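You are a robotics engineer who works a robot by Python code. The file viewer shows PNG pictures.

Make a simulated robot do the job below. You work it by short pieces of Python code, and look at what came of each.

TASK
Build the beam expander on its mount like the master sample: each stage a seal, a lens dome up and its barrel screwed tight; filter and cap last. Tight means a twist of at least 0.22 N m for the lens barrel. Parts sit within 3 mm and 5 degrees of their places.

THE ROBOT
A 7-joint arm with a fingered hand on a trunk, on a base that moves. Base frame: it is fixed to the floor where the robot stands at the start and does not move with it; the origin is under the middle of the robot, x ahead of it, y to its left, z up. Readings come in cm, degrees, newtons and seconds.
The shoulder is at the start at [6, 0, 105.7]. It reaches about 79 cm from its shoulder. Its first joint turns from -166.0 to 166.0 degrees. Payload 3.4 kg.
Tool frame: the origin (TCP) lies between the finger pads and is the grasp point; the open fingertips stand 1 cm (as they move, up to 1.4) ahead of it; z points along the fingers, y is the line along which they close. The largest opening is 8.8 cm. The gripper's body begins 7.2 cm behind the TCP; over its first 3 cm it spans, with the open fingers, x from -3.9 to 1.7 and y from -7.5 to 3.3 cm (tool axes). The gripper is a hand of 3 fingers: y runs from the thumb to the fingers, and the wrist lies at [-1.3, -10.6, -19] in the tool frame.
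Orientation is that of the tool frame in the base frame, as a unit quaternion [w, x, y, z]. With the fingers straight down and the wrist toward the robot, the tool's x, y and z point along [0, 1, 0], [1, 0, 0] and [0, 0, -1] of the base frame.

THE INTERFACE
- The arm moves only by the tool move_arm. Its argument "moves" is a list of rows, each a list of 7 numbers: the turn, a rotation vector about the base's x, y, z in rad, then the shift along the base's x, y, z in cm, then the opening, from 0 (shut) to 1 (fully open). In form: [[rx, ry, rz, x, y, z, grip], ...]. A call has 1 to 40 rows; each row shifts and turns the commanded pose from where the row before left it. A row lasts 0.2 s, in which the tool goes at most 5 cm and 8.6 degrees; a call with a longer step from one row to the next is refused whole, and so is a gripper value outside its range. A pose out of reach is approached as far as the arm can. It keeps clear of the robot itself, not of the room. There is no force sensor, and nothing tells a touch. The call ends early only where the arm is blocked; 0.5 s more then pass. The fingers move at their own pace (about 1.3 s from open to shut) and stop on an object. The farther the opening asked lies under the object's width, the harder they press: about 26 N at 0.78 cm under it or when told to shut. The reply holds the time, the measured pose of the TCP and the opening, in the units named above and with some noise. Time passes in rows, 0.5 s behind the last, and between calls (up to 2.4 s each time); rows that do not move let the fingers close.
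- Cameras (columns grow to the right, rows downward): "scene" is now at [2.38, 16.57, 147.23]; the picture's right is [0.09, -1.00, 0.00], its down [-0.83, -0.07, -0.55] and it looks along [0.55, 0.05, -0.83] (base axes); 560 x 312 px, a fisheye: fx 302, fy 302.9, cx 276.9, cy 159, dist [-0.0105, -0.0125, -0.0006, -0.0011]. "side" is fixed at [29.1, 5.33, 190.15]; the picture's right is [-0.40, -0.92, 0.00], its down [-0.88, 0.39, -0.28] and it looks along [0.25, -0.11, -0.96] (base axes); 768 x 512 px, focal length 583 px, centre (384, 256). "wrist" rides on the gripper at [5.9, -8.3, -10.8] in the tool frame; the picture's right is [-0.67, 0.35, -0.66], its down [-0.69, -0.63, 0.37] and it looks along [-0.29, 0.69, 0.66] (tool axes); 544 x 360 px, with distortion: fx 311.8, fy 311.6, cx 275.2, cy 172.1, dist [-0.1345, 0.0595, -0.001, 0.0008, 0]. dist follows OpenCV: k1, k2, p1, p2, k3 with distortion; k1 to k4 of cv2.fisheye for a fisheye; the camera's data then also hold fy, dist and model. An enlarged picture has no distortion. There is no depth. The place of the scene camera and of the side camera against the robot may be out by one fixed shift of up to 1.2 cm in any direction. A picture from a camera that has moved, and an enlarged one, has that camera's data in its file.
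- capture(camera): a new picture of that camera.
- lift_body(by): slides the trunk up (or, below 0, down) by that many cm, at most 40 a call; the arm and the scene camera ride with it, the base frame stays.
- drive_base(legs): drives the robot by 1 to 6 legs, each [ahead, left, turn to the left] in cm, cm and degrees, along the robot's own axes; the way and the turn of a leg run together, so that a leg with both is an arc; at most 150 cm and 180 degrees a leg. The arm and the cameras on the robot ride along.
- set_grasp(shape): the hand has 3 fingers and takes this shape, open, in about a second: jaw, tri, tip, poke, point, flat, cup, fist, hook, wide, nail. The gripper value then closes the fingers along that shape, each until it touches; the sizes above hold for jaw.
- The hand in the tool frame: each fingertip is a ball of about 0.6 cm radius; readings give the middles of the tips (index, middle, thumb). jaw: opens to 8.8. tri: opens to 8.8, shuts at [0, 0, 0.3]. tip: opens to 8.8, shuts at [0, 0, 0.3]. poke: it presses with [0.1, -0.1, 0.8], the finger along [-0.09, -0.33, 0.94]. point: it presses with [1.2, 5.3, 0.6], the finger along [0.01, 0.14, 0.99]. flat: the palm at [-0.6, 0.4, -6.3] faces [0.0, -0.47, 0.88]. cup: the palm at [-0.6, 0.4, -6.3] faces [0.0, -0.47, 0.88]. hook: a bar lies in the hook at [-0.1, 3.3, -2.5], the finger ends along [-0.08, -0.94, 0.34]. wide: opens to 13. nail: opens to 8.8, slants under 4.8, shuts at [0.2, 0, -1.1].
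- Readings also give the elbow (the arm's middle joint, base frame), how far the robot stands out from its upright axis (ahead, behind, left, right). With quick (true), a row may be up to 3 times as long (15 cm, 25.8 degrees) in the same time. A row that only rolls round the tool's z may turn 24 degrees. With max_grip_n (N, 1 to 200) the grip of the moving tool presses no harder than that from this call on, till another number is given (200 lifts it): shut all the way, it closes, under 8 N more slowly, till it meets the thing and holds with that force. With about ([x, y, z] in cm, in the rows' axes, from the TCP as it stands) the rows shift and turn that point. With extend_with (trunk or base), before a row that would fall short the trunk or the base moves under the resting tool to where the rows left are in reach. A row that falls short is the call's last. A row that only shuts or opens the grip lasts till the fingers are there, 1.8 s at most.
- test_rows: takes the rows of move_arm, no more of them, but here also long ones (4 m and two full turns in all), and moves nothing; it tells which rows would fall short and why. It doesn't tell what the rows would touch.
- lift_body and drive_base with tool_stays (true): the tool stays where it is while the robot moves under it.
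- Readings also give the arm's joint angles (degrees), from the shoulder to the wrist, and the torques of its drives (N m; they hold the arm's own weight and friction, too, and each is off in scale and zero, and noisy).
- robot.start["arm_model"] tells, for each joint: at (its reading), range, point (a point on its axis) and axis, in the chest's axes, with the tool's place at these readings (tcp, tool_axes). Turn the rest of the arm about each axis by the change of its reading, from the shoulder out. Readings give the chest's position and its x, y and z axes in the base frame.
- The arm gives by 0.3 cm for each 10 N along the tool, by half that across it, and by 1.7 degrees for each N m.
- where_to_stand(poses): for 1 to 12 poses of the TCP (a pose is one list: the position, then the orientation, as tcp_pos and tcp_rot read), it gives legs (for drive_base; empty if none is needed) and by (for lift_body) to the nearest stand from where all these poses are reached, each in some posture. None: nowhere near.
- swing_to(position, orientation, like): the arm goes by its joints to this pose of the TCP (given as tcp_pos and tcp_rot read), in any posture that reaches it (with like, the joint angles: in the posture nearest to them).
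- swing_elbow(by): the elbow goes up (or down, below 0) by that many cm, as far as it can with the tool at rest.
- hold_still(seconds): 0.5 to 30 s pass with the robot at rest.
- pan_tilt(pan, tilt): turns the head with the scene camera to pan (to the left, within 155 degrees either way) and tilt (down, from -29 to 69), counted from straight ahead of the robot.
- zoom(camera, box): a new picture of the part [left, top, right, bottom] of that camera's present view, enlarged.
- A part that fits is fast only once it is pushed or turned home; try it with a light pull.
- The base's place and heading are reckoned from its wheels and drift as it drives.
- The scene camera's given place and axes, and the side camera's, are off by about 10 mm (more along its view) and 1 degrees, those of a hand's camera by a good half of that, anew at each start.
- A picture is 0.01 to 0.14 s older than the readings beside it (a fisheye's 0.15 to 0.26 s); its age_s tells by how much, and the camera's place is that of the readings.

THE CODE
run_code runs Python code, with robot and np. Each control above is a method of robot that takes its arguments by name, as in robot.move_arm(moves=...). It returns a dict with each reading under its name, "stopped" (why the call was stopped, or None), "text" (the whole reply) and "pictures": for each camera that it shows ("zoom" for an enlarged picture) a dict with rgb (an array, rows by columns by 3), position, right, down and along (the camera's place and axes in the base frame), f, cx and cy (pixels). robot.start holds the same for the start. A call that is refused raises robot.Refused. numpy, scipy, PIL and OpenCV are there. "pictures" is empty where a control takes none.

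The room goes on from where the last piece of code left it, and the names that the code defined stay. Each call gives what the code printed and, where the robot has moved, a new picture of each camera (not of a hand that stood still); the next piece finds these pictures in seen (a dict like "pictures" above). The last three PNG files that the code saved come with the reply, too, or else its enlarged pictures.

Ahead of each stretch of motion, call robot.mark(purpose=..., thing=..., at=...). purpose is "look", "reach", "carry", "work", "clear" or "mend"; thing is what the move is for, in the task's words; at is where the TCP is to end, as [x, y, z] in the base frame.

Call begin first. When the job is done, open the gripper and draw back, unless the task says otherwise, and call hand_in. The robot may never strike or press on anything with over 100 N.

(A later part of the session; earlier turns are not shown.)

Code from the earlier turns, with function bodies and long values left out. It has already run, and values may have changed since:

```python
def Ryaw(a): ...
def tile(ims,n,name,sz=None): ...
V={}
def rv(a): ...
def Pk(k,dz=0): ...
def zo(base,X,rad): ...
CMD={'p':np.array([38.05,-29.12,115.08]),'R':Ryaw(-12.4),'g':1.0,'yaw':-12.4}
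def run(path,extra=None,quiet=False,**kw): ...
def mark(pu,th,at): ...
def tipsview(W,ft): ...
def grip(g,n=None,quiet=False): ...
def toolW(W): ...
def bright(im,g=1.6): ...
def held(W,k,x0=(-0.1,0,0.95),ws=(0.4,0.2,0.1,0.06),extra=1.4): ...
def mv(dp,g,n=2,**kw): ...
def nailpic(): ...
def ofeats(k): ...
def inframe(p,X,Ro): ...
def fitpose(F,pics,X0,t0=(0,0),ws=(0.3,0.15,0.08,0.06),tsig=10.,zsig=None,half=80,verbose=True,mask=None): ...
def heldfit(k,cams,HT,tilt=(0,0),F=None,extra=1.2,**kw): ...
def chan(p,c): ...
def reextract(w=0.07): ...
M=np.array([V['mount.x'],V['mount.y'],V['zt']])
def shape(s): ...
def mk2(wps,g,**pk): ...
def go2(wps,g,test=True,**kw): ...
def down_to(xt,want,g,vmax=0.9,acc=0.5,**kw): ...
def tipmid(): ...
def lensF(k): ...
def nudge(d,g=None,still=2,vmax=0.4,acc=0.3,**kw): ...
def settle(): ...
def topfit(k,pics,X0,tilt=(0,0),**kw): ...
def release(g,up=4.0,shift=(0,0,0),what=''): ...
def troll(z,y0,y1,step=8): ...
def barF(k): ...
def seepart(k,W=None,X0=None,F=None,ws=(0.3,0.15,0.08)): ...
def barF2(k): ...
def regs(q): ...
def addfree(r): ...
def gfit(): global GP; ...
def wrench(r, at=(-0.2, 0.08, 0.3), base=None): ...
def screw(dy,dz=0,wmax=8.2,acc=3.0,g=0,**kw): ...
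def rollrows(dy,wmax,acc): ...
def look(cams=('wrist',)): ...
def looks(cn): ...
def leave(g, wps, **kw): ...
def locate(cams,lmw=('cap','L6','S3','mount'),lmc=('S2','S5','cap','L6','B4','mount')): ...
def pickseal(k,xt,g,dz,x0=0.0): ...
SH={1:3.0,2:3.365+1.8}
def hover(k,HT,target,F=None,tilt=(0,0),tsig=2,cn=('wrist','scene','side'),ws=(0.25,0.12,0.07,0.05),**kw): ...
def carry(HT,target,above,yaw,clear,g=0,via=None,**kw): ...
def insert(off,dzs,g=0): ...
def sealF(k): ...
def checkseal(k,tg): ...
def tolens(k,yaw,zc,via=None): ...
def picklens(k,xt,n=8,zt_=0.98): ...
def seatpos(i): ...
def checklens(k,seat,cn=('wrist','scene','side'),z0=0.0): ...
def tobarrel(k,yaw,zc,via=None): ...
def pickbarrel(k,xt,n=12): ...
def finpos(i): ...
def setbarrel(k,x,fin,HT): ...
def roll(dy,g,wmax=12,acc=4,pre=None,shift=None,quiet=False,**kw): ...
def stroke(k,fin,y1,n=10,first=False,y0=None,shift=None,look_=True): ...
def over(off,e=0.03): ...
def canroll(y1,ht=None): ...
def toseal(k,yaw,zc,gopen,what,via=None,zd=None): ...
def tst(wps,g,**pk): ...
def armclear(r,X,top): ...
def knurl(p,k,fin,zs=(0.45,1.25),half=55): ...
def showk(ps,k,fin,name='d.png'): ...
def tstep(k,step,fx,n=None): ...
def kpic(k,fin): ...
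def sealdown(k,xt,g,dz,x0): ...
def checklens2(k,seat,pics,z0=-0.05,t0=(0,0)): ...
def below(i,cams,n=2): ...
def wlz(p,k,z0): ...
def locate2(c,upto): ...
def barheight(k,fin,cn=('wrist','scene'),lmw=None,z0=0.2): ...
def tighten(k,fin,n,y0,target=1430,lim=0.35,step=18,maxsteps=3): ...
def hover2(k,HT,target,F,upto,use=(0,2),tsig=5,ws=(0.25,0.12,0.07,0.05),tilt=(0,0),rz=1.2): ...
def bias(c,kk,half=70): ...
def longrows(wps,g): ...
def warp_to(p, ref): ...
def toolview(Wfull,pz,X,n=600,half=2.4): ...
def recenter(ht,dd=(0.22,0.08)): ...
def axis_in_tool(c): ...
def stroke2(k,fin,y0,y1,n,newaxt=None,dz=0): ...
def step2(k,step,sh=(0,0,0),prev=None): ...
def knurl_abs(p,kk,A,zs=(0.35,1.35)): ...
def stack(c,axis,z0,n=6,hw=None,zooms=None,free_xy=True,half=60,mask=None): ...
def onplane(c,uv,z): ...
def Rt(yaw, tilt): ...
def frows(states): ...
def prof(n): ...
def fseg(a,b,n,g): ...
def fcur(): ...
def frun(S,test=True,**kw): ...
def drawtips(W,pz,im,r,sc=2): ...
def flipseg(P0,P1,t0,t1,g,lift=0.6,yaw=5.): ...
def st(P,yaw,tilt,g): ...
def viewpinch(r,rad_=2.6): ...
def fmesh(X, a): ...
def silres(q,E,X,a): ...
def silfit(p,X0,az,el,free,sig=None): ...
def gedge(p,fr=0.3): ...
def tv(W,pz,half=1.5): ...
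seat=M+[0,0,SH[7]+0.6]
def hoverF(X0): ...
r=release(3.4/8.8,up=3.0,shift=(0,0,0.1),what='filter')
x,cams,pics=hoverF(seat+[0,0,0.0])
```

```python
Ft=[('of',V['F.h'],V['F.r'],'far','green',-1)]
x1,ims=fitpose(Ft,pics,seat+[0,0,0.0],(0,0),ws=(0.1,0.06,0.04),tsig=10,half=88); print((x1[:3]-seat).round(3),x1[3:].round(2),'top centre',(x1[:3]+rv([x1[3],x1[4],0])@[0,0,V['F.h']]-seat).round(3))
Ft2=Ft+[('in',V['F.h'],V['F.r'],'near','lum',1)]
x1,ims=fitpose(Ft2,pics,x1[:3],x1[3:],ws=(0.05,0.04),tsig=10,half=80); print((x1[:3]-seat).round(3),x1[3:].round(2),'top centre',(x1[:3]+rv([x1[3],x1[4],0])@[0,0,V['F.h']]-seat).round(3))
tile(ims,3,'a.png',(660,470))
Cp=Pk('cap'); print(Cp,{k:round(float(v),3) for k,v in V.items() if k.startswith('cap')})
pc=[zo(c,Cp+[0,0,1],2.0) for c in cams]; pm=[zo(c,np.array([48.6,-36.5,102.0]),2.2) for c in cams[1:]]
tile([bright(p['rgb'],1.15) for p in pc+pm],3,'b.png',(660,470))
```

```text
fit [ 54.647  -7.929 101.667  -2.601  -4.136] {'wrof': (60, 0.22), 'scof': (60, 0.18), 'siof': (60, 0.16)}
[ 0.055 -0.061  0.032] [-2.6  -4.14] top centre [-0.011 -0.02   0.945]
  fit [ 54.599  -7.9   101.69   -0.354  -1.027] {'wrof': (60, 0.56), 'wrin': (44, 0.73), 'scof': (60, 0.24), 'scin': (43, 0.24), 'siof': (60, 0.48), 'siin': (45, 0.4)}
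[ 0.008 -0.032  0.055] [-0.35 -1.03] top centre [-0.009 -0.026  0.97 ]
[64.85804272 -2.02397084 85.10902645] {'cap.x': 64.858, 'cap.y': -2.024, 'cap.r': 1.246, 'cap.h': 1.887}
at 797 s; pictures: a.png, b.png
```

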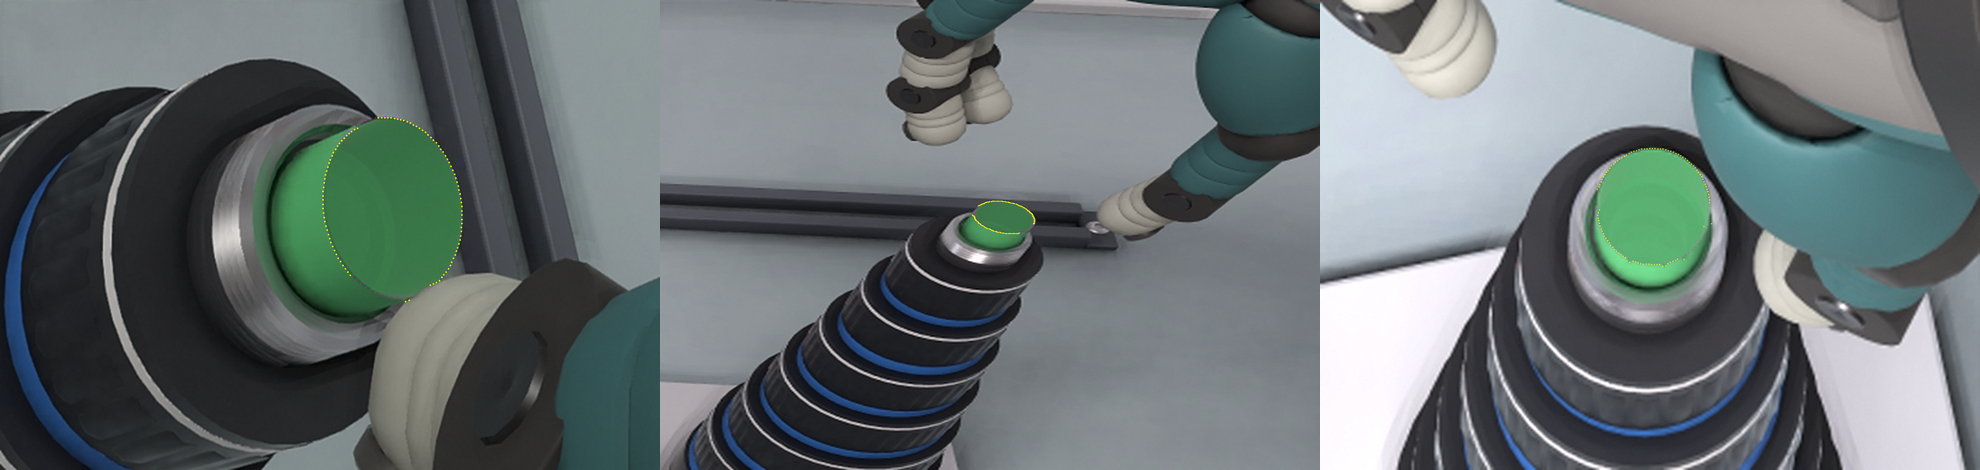

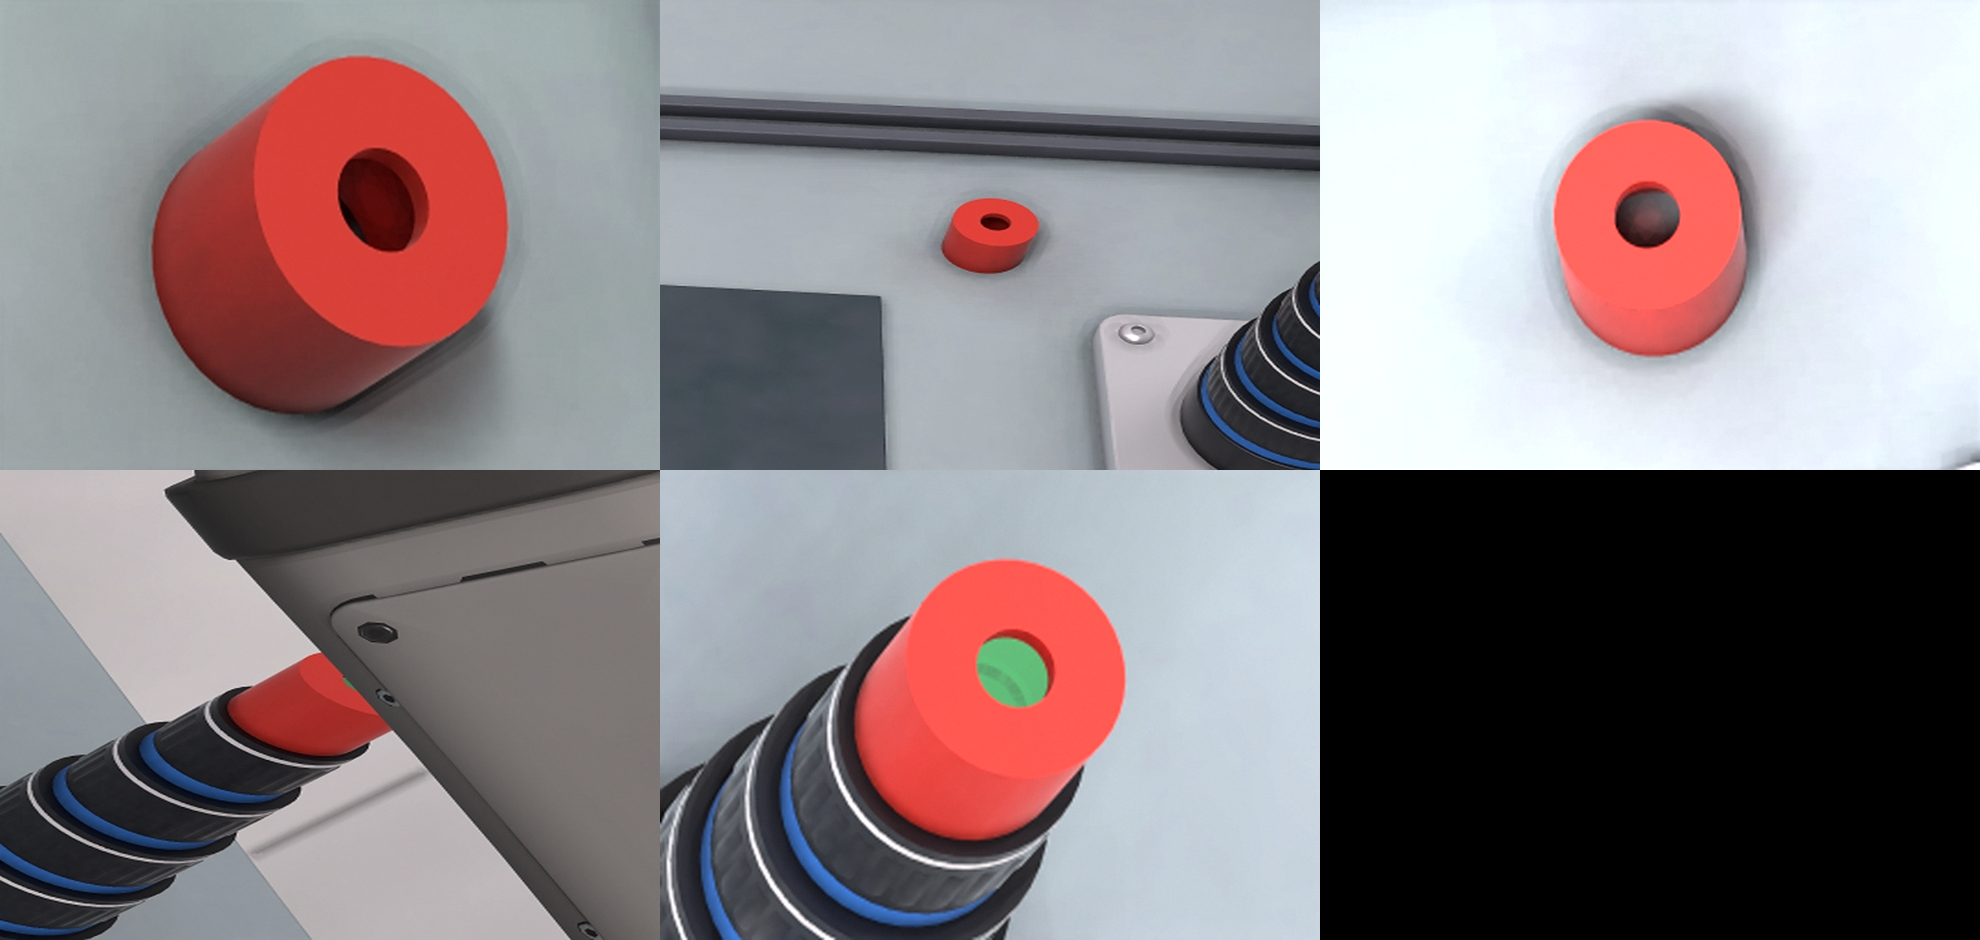

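```python
YC=-58.; gC=(2*1.246+1.6)/8.8
pg=Pk('cap')-Ryaw(YC)@np.array([-0.15,-0.05,1.28])-[0.2,0.08,0]
mark('reach','cap',pg)
g0=CMD['g']
r=go2([(np.array([59.5,-4.6,106.3]),0.),(np.r_[pg[:2]-[0.6,0.3],102.5],-45.),(pg+[0,0,8.5],YC)],lambda i,n:g0+(gC-g0)*min(1,(i+1)/6),vmax=2.8,acc=0.7,wmax=8.3)
Pa,cl=armclear(r,M,102.7); print(Pa,cl)
```

```text
t=800.7 cmd=[64.81 -2.07 94.89] yaw=-58.0 d=[0.26 0.2  0.  ] drot=[-0.08 -0.14 -0.9 ]
   w 3.97 tips [[0.63, 2.63, 0.35], [-1.06, 2.57, 0.34], [0.05, -2.74, 0.26]] q [47.9, 21.7, 75.8, 113.3, -64.8, 65.7, 103.0] tau [0.59, -5.1, 2.14, -4.28, -0.3, 0.0, -0.02] elbow [31.48, -4.85, 124.97] chest 101.18
[[ 23.6   2.5  85.9]
 [ 23.6   2.5 101.2]
 [ 25.    0.  108.5]
 [ 31.6  -4.9 125.1]
 [ 41.5  -1.7 123.4]
 [ 58.5   6.5 113.9]
 [ 60.6   2.9 108.3]
 [ 65.   -1.9  94.9]] [32.7, 31.2, 30.3, 25.3, 18.2, 13.5, 11.7]
at 801 s; pictures: scene, wrist, side
```

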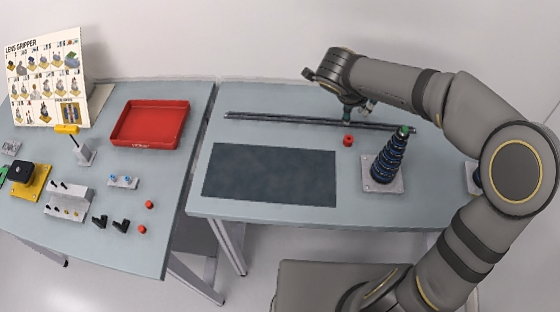

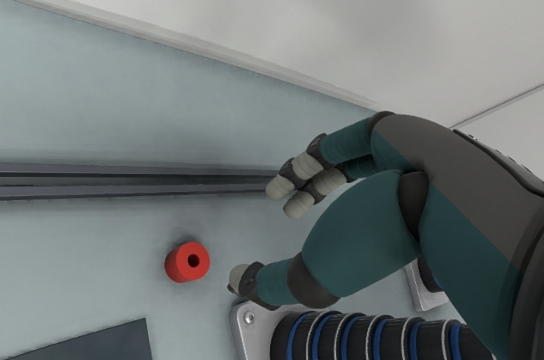

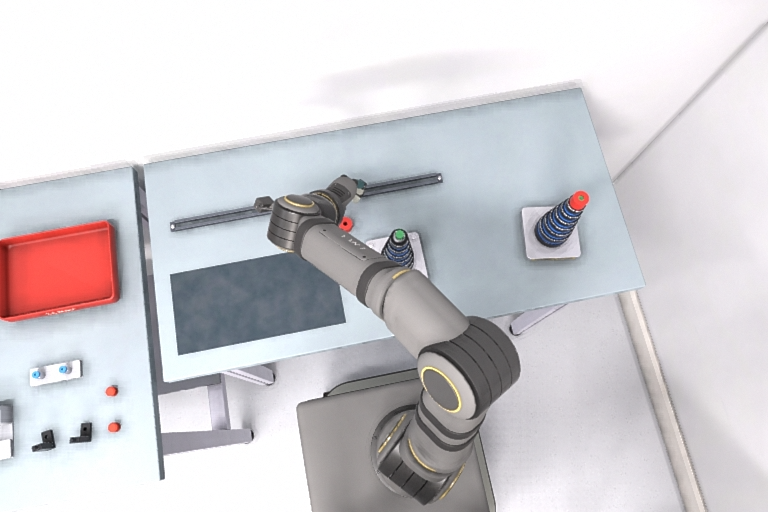

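```python
xt,im,W,pz=seepart('cap')
assert np.abs(xt[:2]).max()<0.7
r=down_to(xt,(-0.15,-0.05,1.28),gC,vmax=2.0,acc=0.6)
print(armclear(r,M,102.7)[1])
xt,im,W,pz=seepart('cap'); im.save('a.png')
```

```text
fit [64.709 -2.01  85.174  0.001  0.008] {'wrof': (60, 0.09), 'wron': (60, 0.12)}
cap seen-model [-0.15  0.01  0.06] in tool [-0.113 -0.049  9.825]
t=803.5 cmd=[64.84 -2.05 86.34] yaw=-58.0 d=[0.21 0.01 0.08] drot=[-0.08 -0.14 -0.9 ]
   w 3.97 tips [[0.63, 2.63, 0.35], [-1.06, 2.57, 0.34], [0.05, -2.74, 0.26]] q [36.0, 32.2, 62.4, 118.4, -79.7, 62.4, 117.9] tau [0.34, -7.25, 2.71, -3.55, -0.22, 0.26, 0.0] elbow [35.79, -6.81, 122.65] chest 101.42
[32.8, 29.7, 26.8, 19.2, 13.2, 12.2, 11.6]
  fit [64.768 -1.975 85.154 -0.001  0.003] {'wrof': (60, 0.08), 'wron': (54, 0.12)}
cap seen-model [-0.09  0.05  0.05] in tool [-0.094 -0.159  1.344]
at 804 s; pictures: scene, wrist, side, a.png
```

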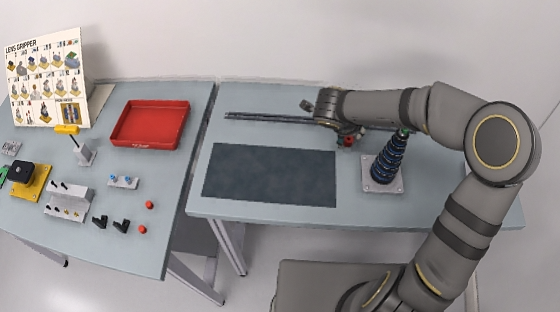

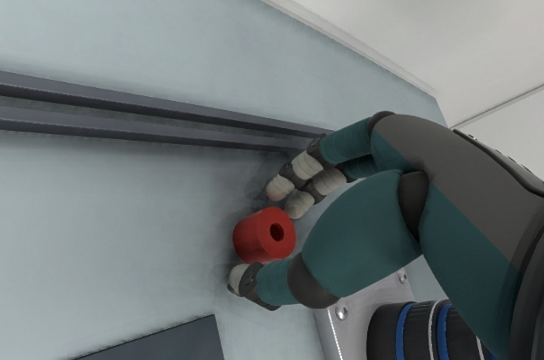

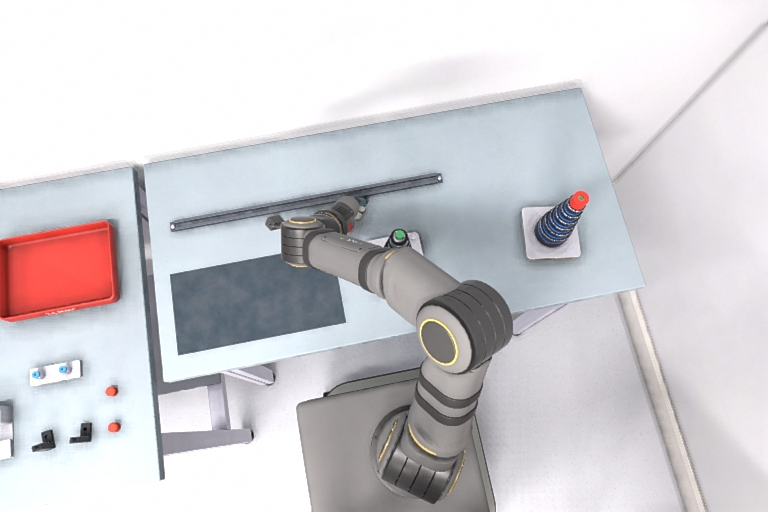

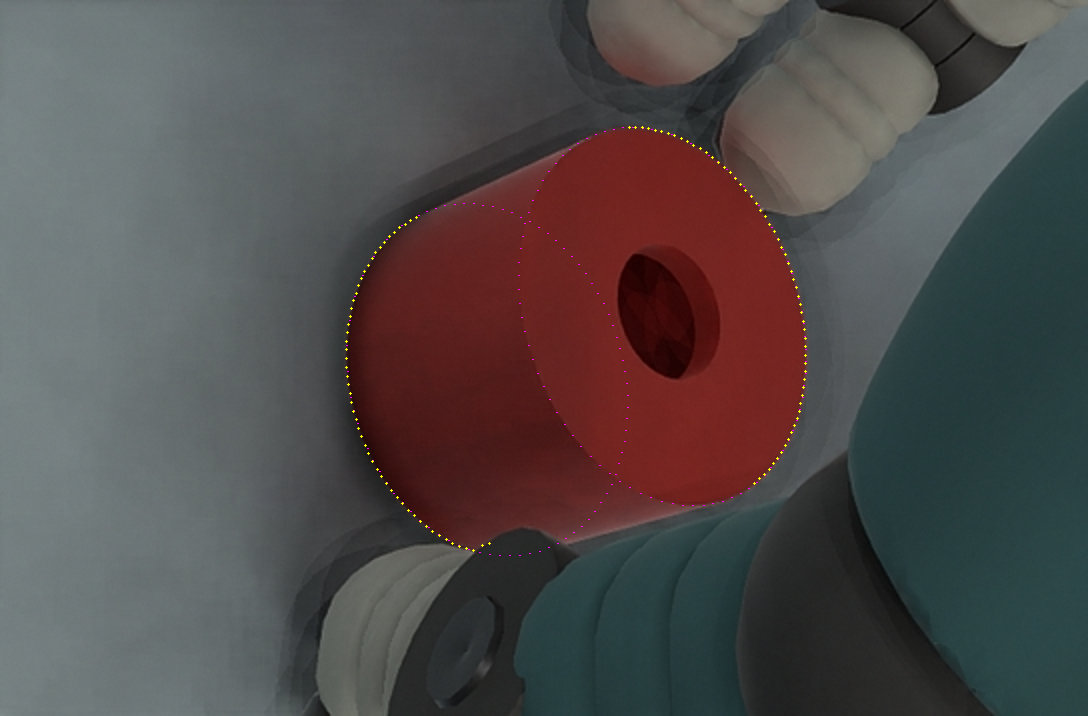

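```python
r=grip(0,10); assert r['gripper_width']>1.6
cseat=M+[0,0,SH[7]]; HT=np.array([-0.15,-0.1,1.32])
ph=np.r_[M[:2],102.61+0.45]-Ryaw(30)@HT-[0.29,0.12,0]
mark('carry','cap',cseat-Ryaw(30)@HT)
p0=CMD['p']
r=go2([(p0+[0,0,9],YC),(np.array([63.3,-2.9,103.5]),-20.),(np.array([57.5,-6.0,107.0]),18.),(ph+[0,0,1.9],30.),(ph,30.)],0,vmax=2.8,acc=0.6,wmax=8.3)
def hoverC(X0,ws=(0.2,0.1,0.05),tsig=5):
    cams=looks(('wrist','scene','side')); locate2(cams[0],6); locate2(cams[1],6)
    t,R=toolW(cams[0])
    if X0 is None: X0=t+R@HT
    pics=[zo(c,X0+[0,0,0.6],2.4) for c in cams]
    x2,ims=fitpose(ofeats('cap'),pics,X0,(0,0),ws=ws,tsig=tsig,half=70); print('offset',(x2[:3]-cseat).round(3),x2[3:].round(1),'in tool',(R.T@(x2[:3]-t)).round(3))
    tile(ims,3,'a.png',(660,470)); return x2,cams,pics
x,cams,pics=hoverC(None)
```

```text
t=804.9 cmd=[64.84 -2.05 86.34] yaw=-58.0 d=[0.21 0.03 0.08] drot=[-0.08 -0.14 -0.9 ]
   w 1.83 tips [[0.6, 1.47, 0.45], [-0.9, 1.4, 0.33], [-0.08, -1.58, 0.19]] q [35.9, 32.2, 62.4, 118.4, -79.7, 62.4, 117.9] tau [0.0, -6.57, 2.51, -3.39, -0.34, 0.13, 0.06] elbow [35.79, -6.81, 122.65] chest 101.42
t=809.3 cmd=[ 54.31  -7.81 104.38] yaw=30.0 d=[ 0.16 -0.06  0.06] drot=[-0.06 -0.1  -0.51]
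   w 1.92 tips [[0.45, 1.36, 0.36], [-1.01, 1.39, 0.35], [-0.08, -1.58, 0.19]] q [95.5, 74.6, 125.7, 118.1, -52.7, 75.0, -7.5] tau [-0.18, -5.94, 4.56, -2.71, 0.16, -0.42, 0.04] elbow [18.4, -21.74, 110.11] chest 101.38
   wrist {'T1:wl@1387': 0.19, 'T2:wl@1387': 0.1, 'T3:wl@1387': 0.08, 'T4:wl@1387': 0.05, 'T5:wl@1388': 0.11, 'T6:wl@1388': 0.16} [-0.01, -0.0, -0.09, -0.04, -0.07, -0.0]
   scene {'T1:wl@1389': 0.05, 'T2:wl@1389': 0.09, 'T3:wl@1389': 0.06, 'T4:wl@1389': 0.05, 'T5:wl@1390': 0.08, 'T6:wl@1390': 0.06} [-0.0, 0.0, 0.03, 0.01, 0.02, 0.0]
  fit [ 54.457  -7.962 103.214   0.358   2.015] {'wrof': (53, 0.48), 'wron': (39, 0.38), 'scof': (60, 0.15), 'scon': (60, 0.44), 'siof': (9, 1.13), 'sion': (45, 0.28)}
offset [-0.135 -0.094  2.179] [0.4 2. ] in tool [-0.105 -0.016  1.293]
at 809 s; pictures: scene, wrist, side, a.png
```

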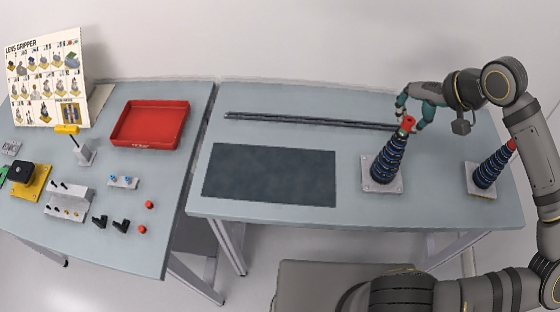

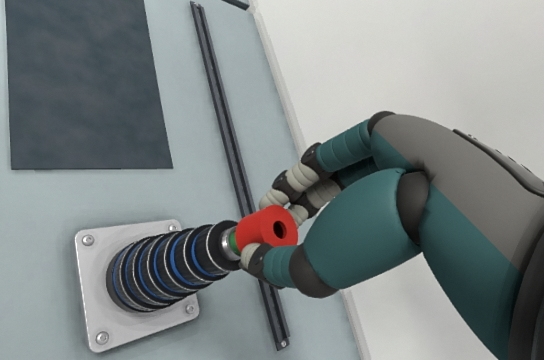

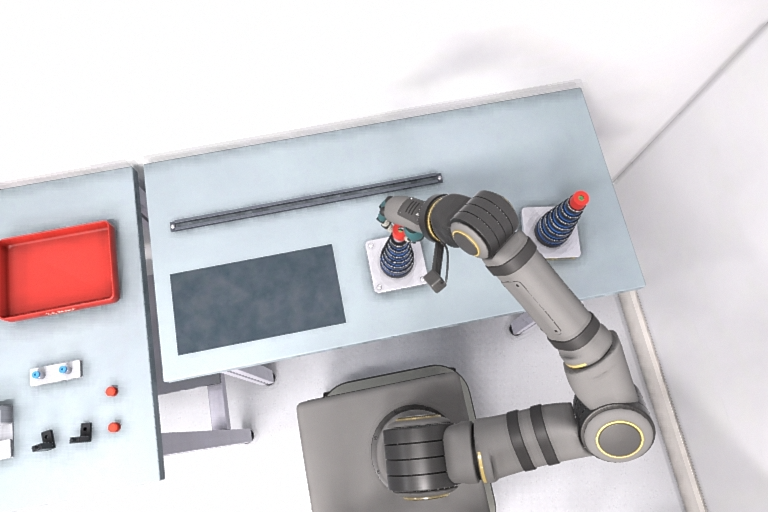

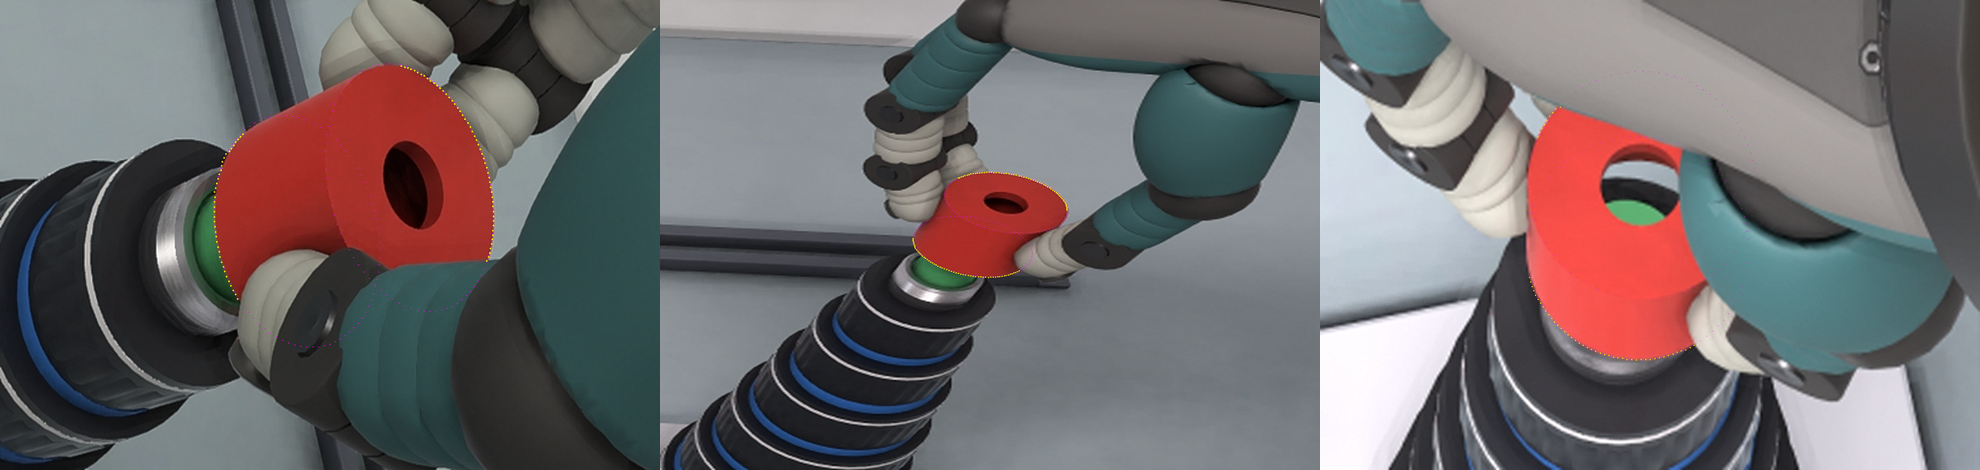

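```python
p0=CMD['p'].copy(); c=np.array([0.135-0.04,0.085,0])
r=run([np.r_[p0+c*a+[0,0,dz],30.,0] for a,dz in ((0.7,-0.15),(1,-0.5),(1,-0.9),(1,-1.15),(1,-1.15))],extra=np.radians([-0.3,-1.7,0])); w=wrench(r)
x,cams,pics=hoverC(cseat+[0,0,1.03])
```

```text
t=810.7 cmd=[ 54.41  -7.72 103.23] yaw=30.0 d=[0.2  0.12 0.02] drot=[-0.05 -1.69 -0.67]
   w 1.89 tips [[0.45, 1.36, 0.36], [-1.01, 1.39, 0.35], [-0.08, -1.58, 0.19]] q [96.4, 76.7, 125.2, 120.9, -54.9, 73.1, -7.2] tau [0.41, -5.8, 4.81, -1.99, 0.07, -0.55, 0.04] elbow [18.06, -22.13, 109.05] chest 101.16
   force [-0.  -0.  -0.2] moment [-0.03 -0.02 -0.  ] sd 0.04
   wrist {'T1:wl@1397': 0.13, 'T2:wl@1397': 0.14, 'T3:wl@1397': 0.08, 'T4:wl@1397': 0.07, 'T5:wl@1398': 0.13, 'T6:wl@1398': 0.12} [0.07, 0.01, 0.11, -0.03, -0.02, 0.02]
   scene {'T1:wl@1399': 0.05, 'T2:wl@1399': 0.1, 'T3:wl@1399': 0.05, 'T4:wl@1399': 0.05, 'T5:wl@1400': 0.07, 'T6:wl@1400': 0.05} [-0.0, 0.0, 0.04, 0.01, 0.01, 0.0]
  fit [ 54.617  -7.813 102.079   2.347   0.451] {'wrof': (51, 0.23), 'wron': (40, 0.44), 'scof': (47, 1.73), 'scon': (60, 1.34), 'sion': (48, 0.16)}
offset [0.025 0.054 1.044] [2.3 0.5] in tool [-0.093 -0.     1.291]
at 811 s; pictures: scene, wrist, side, a.png
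```

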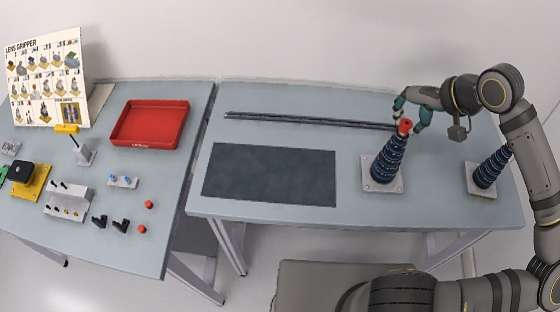

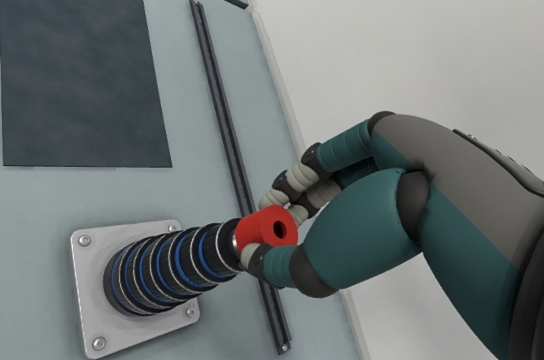

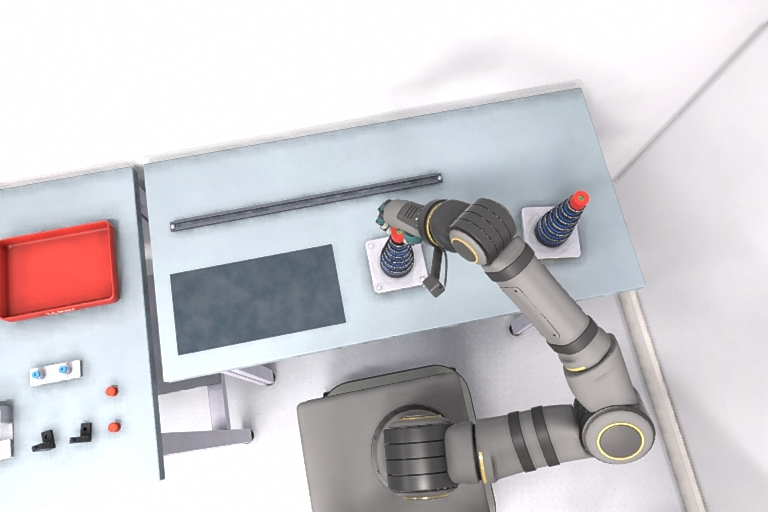

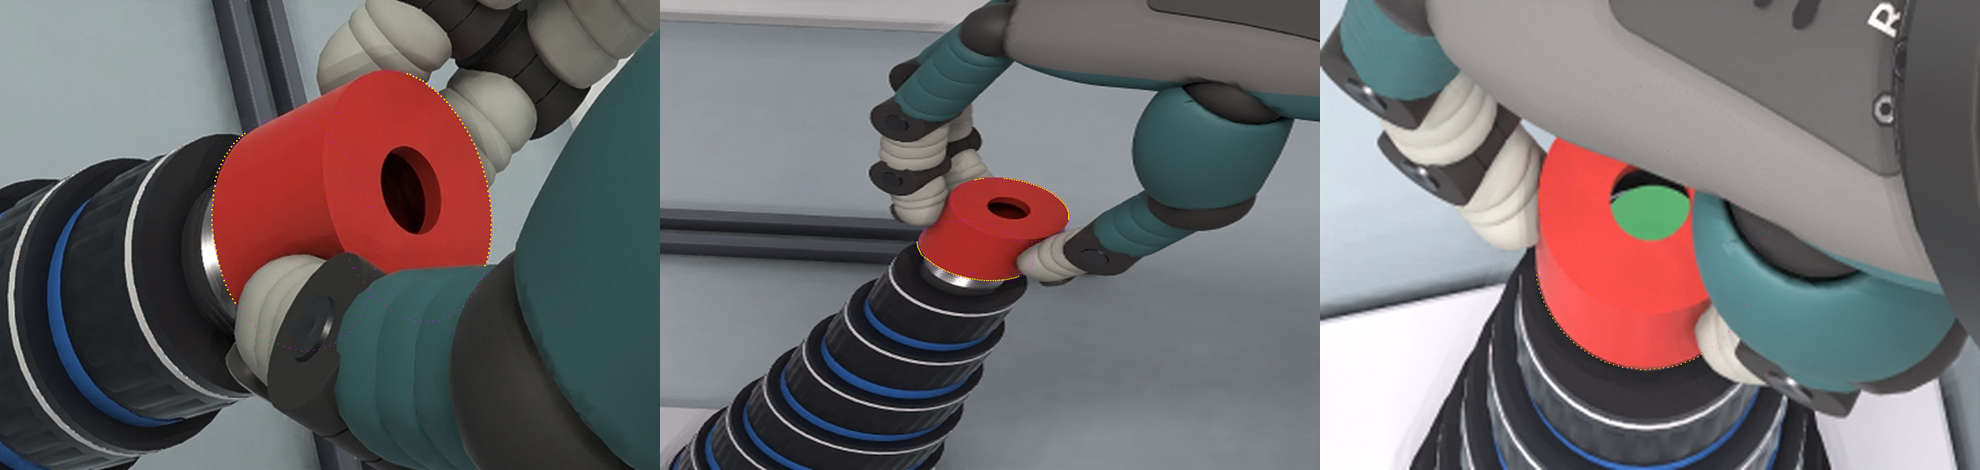

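```python
x,cams,pics=hoverC(x[:3],ws=(0.12,0.06,0.04))
```

```text
wrist {'T1:wl@1407': 0.13, 'T2:wl@1407': 0.14, 'T3:wl@1407': 0.08, 'T4:wl@1407': 0.07, 'T5:wl@1408': 0.13, 'T6:wl@1408': 0.12} [0.07, 0.01, 0.11, -0.03, -0.02, 0.02]
   scene {'T1:wl@1409': 0.05, 'T2:wl@1409': 0.1, 'T3:wl@1409': 0.05, 'T4:wl@1409': 0.05, 'T5:wl@1410': 0.07, 'T6:wl@1410': 0.05} [-0.0, 0.0, 0.04, 0.01, 0.01, 0.0]
  fit [ 54.616  -7.813 102.081   2.357   0.453] {'wrof': (51, 0.21), 'wron': (40, 0.55), 'scof': (52, 1.75), 'scon': (60, 1.31), 'sion': (48, 0.15)}
offset [0.024 0.055 1.046] [2.4 0.5] in tool [-0.092 -0.     1.289]
at 811 s; pictures: a.png
```

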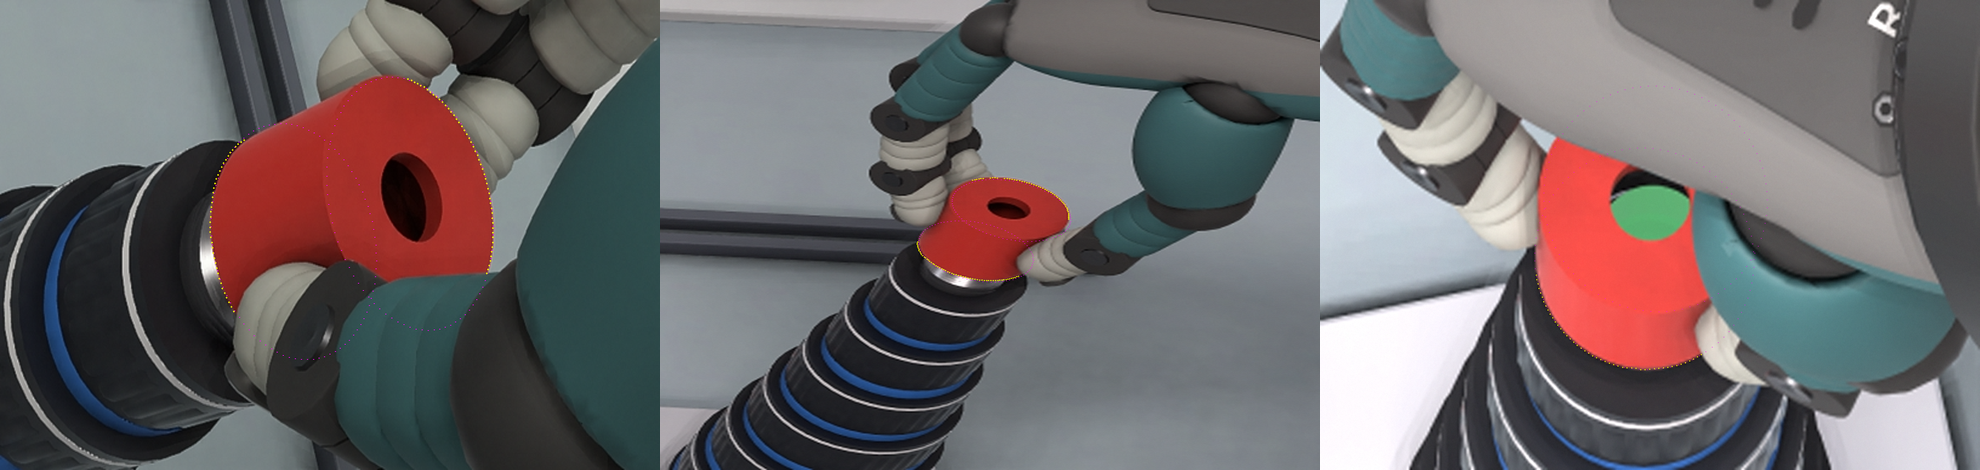

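```python
x2,_=fitpose(ofeats('cap'),[pics[0],pics[2]],x[:3],(0,0),ws=(0.08,0.04),tsig=3,half=70); print((x2[:3]-cseat).round(3))
r=insert([0.02,0.04,0],[-0.2,-0.45,-0.7,-0.8,-0.8,-0.8]); w=wrench(r)
x,cams,pics=hoverC(cseat+[0,0,0.3],ws=(0.3,0.12,0.06,0.04))
```

```text
fit [ 54.621  -7.815 102.076   2.012  -0.163] {'wrof': (51, 0.27), 'wron': (40, 0.32), 'sion': (48, 0.17)}
[0.03  0.052 1.041]
t=812.0 cmd=[ 54.39  -7.76 102.43] yaw=30.0 d=[0.18 0.02 0.07] drot=[-0.05 -1.69 -0.67]
   w 1.82 tips [[0.45, 1.36, 0.36], [-1.01, 1.39, 0.35], [0.04, -1.57, 0.26]] q [96.9, 77.3, 124.3, 121.9, -55.6, 72.3, -7.4] tau [0.01, -6.4, 4.6, -2.36, 0.11, -0.49, 0.04] elbow [18.07, -22.03, 108.59] chest 101.16
   force [-0.1  0.1 -0. ] moment [ 0.02 -0.   -0.02] sd 0.04
   wrist {'T1:wl@1417': 0.14, 'T2:wl@1417': 0.11, 'T3:wl@1417': 0.06, 'T4:wl@1417': 0.07, 'T5:wl@1418': 0.14, 'T6:wl@1418': 0.13} [0.05, 0.01, -0.04, 0.03, -0.11, 0.01]
   scene {'T1:wl@1419': 0.05, 'T2:wl@1419': 0.1, 'T3:wl@1419': 0.05, 'T4:wl@1419': 0.05, 'T5:wl@1420': 0.08, 'T6:wl@1420': 0.04} [-0.0, 0.0, 0.03, 0.01, 0.01, 0.0]
  fit [ 54.595  -7.889 101.316   0.502  -3.198] {'wrof': (51, 0.25), 'wron': (38, 0.14), 'scof': (60, 0.61), 'scon': (60, 0.66), 'sion': (48, 0.17)}
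offset [ 0.003 -0.021  0.281] [ 0.5 -3.2] in tool [-0.075 -0.031  1.293]
at 812 s; pictures: scene, wrist, side, a.png
```

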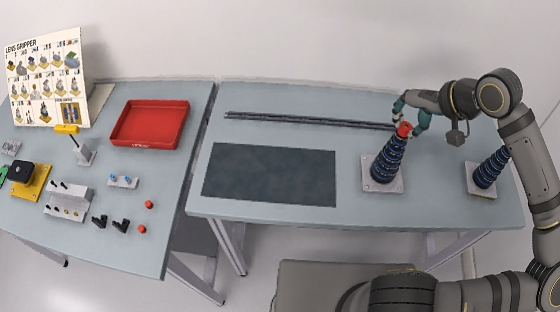

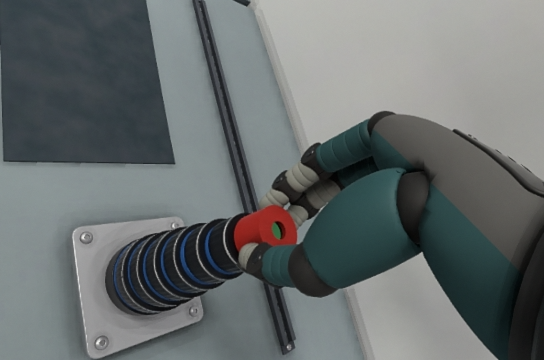

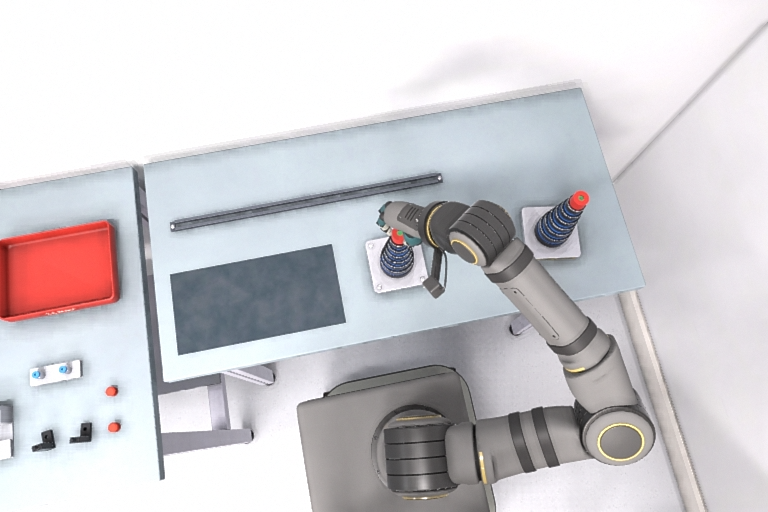

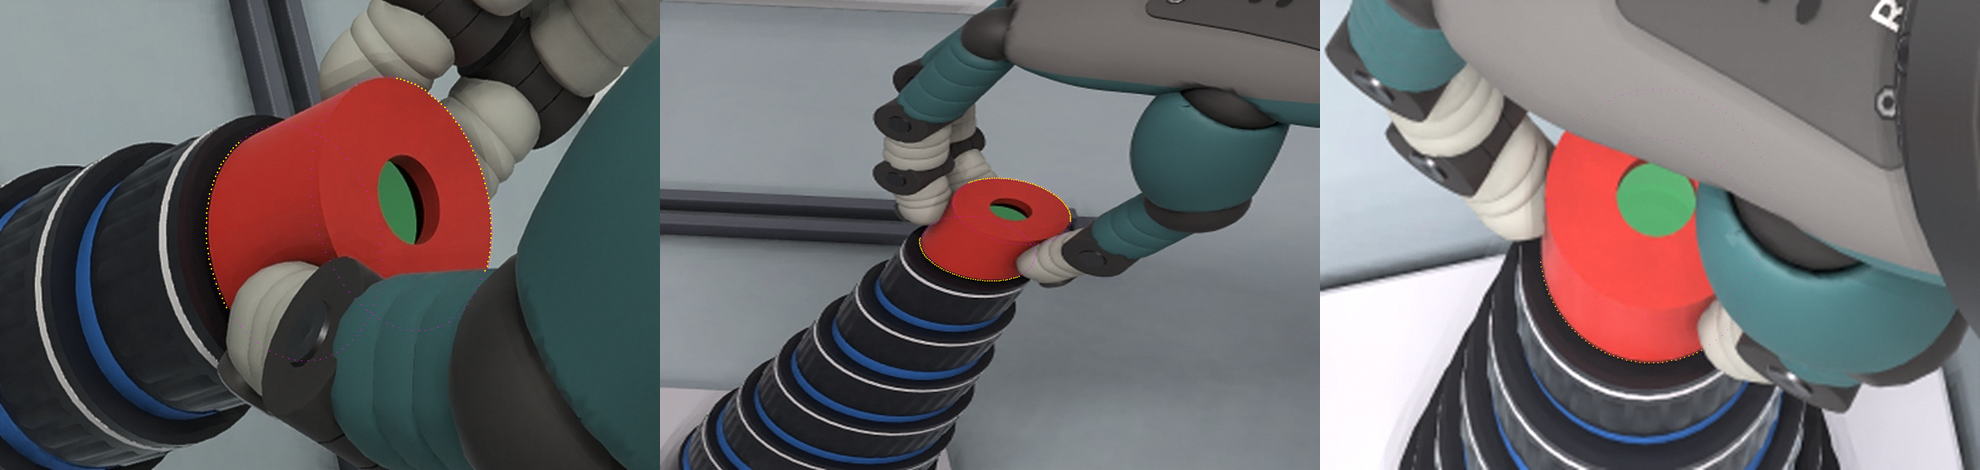

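```python
mark('work','cap',CMD['p']+[0,0,-0.5])
p0=CMD['p'].copy()
r=run([np.r_[p0+[0.025*a,0,dz],30.,0] for a,dz in ((0.4,-0.15),(0.7,-0.32),(1,-0.48),(1,-0.5),(1,-0.5),(1,-0.5))],extra=np.radians([0,1.2,0])); w=wrench(r)
x,cams,pics=hoverC(cseat+[0,0,0.1],ws=(0.25,0.12,0.06,0.04))
```

```text
t=813.3 cmd=[ 54.41  -7.76 101.93] yaw=30.0 d=[-0.    0.14  0.24] drot=[-0.52 -0.89 -0.67]
   w 1.71 tips [[0.45, 1.36, 0.36], [-1.01, 1.39, 0.35], [0.04, -1.59, 0.27]] q [96.6, 76.8, 123.6, 121.9, -55.7, 72.3, -7.2] tau [-0.14, -6.71, 2.92, -1.29, 0.0, 0.19, 0.01] elbow [17.96, -22.03, 108.98] chest 101.16
   force [ 0.1 -0.3  5.3] moment [ 0.05 -0.01 -0.01] sd 0.04
   wrist {'T1:wl@1427': 0.12, 'T2:wl@1427': 0.12, 'T3:wl@1427': 0.09, 'T4:wl@1427': 0.08, 'T5:wl@1428': 0.17, 'T6:wl@1428': 0.11} [-0.03, 0.04, 0.05, 0.02, 0.1, 0.03]
   scene {'T1:wl@1429': 0.05, 'T2:wl@1429': 0.1, 'T3:wl@1429': 0.05, 'T4:wl@1429': 0.07, 'T5:wl@1430': 0.11, 'T6:wl@1430': 0.06} [-0.0, -0.0, 0.02, 0.0, 0.01, -0.01]
  fit [ 54.609  -7.892 101.025   0.98   -1.15 ] {'wrof': (49, 0.19), 'wron': (38, 0.09), 'scof': (60, 0.51), 'scon': (60, 0.4), 'sion': (47, 0.12)}
offset [ 0.017 -0.024 -0.01 ] [ 1.  -1.2] in tool [-0.098 -0.046  1.198]
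at 813 s; pictures: scene, wrist, side, a.png
```

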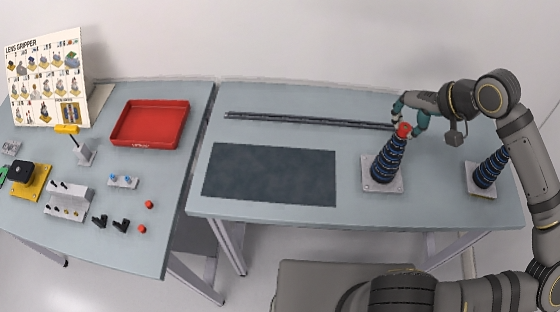

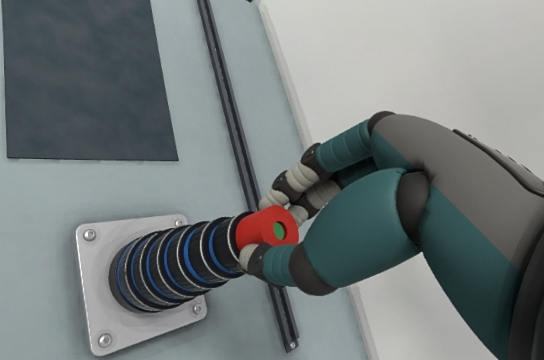

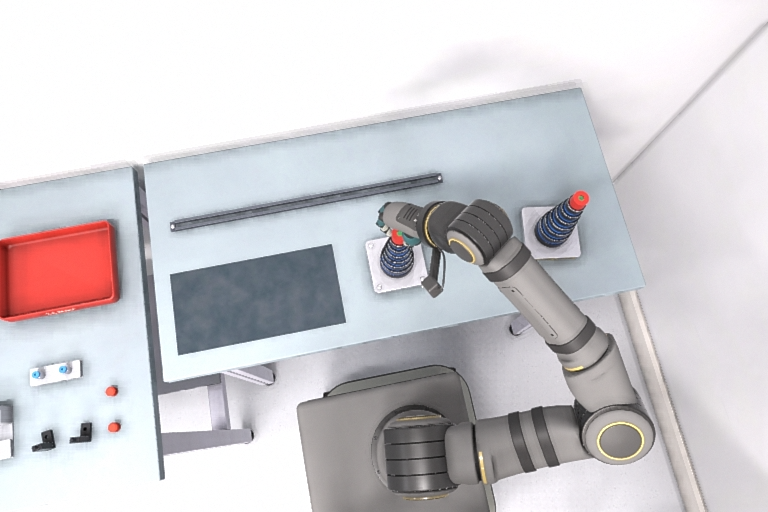

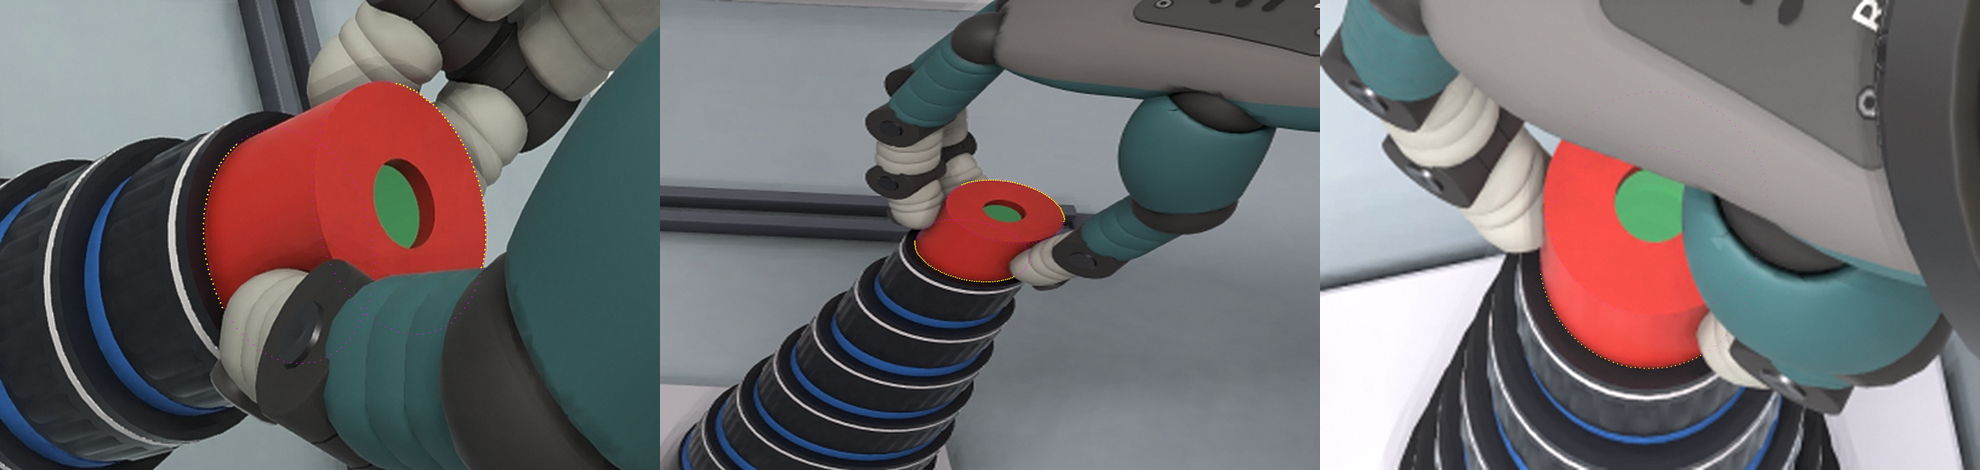

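```python
p0=CMD['p'].copy()
r=run([np.r_[p0+[0,0,dz],30.,0] for dz in (-0.12,-0.25,-0.28,-0.28,-0.28)],max_grip_n=14); w=wrench(r)
x,cams,pics=hoverC(cseat+[0,0,0.0],ws=(0.15,0.06,0.04))
```

```text
t=814.5 cmd=[ 54.41  -7.76 101.65] yaw=30.0 d=[0.16 0.08 0.37] drot=[-0.4  -0.69 -0.77]
   w 1.7 tips [[0.45, 1.36, 0.36], [-0.88, 1.41, 0.36], [0.0, -1.6, 0.17]] q [96.5, 76.7, 123.4, 121.9, -55.6, 72.3, -7.2] tau [0.83, -5.96, 1.16, -0.67, -0.32, 0.72, -0.11] elbow [17.96, -22.03, 108.98] chest 101.17
   force [-1.1 -1.  10.3] moment [-0.04  0.01 -0.07] sd 0.04
   wrist {'T1:wl@1437': 0.2, 'T2:wl@1437': 0.08, 'T3:wl@1437': 0.07, 'T4:wl@1437': 0.07, 'T5:wl@1438': 0.13, 'T6:wl@1438': 0.1} [-0.02, -0.06, -0.05, 0.01, -0.05, -0.05]
   scene {'T1:wl@1439': 0.04, 'T2:wl@1439': 0.1, 'T3:wl@1439': 0.05, 'T4:wl@1439': 0.06, 'T5:wl@1440': 0.06, 'T6:wl@1440': 0.04} [-0.0, 0.0, 0.03, 0.01, 0.01, -0.0]
  fit [ 54.574  -7.839 101.058   0.344  -1.697] {'wrof': (51, 0.32), 'wron': (37, 0.08), 'scof': (60, 0.31), 'scon': (58, 0.47), 'sion': (46, 0.13)}
offset [-0.018  0.029  0.023] [ 0.3 -1.7] in tool [-0.095 -0.034  1.121]
at 815 s; pictures: scene, wrist, side, a.png
```

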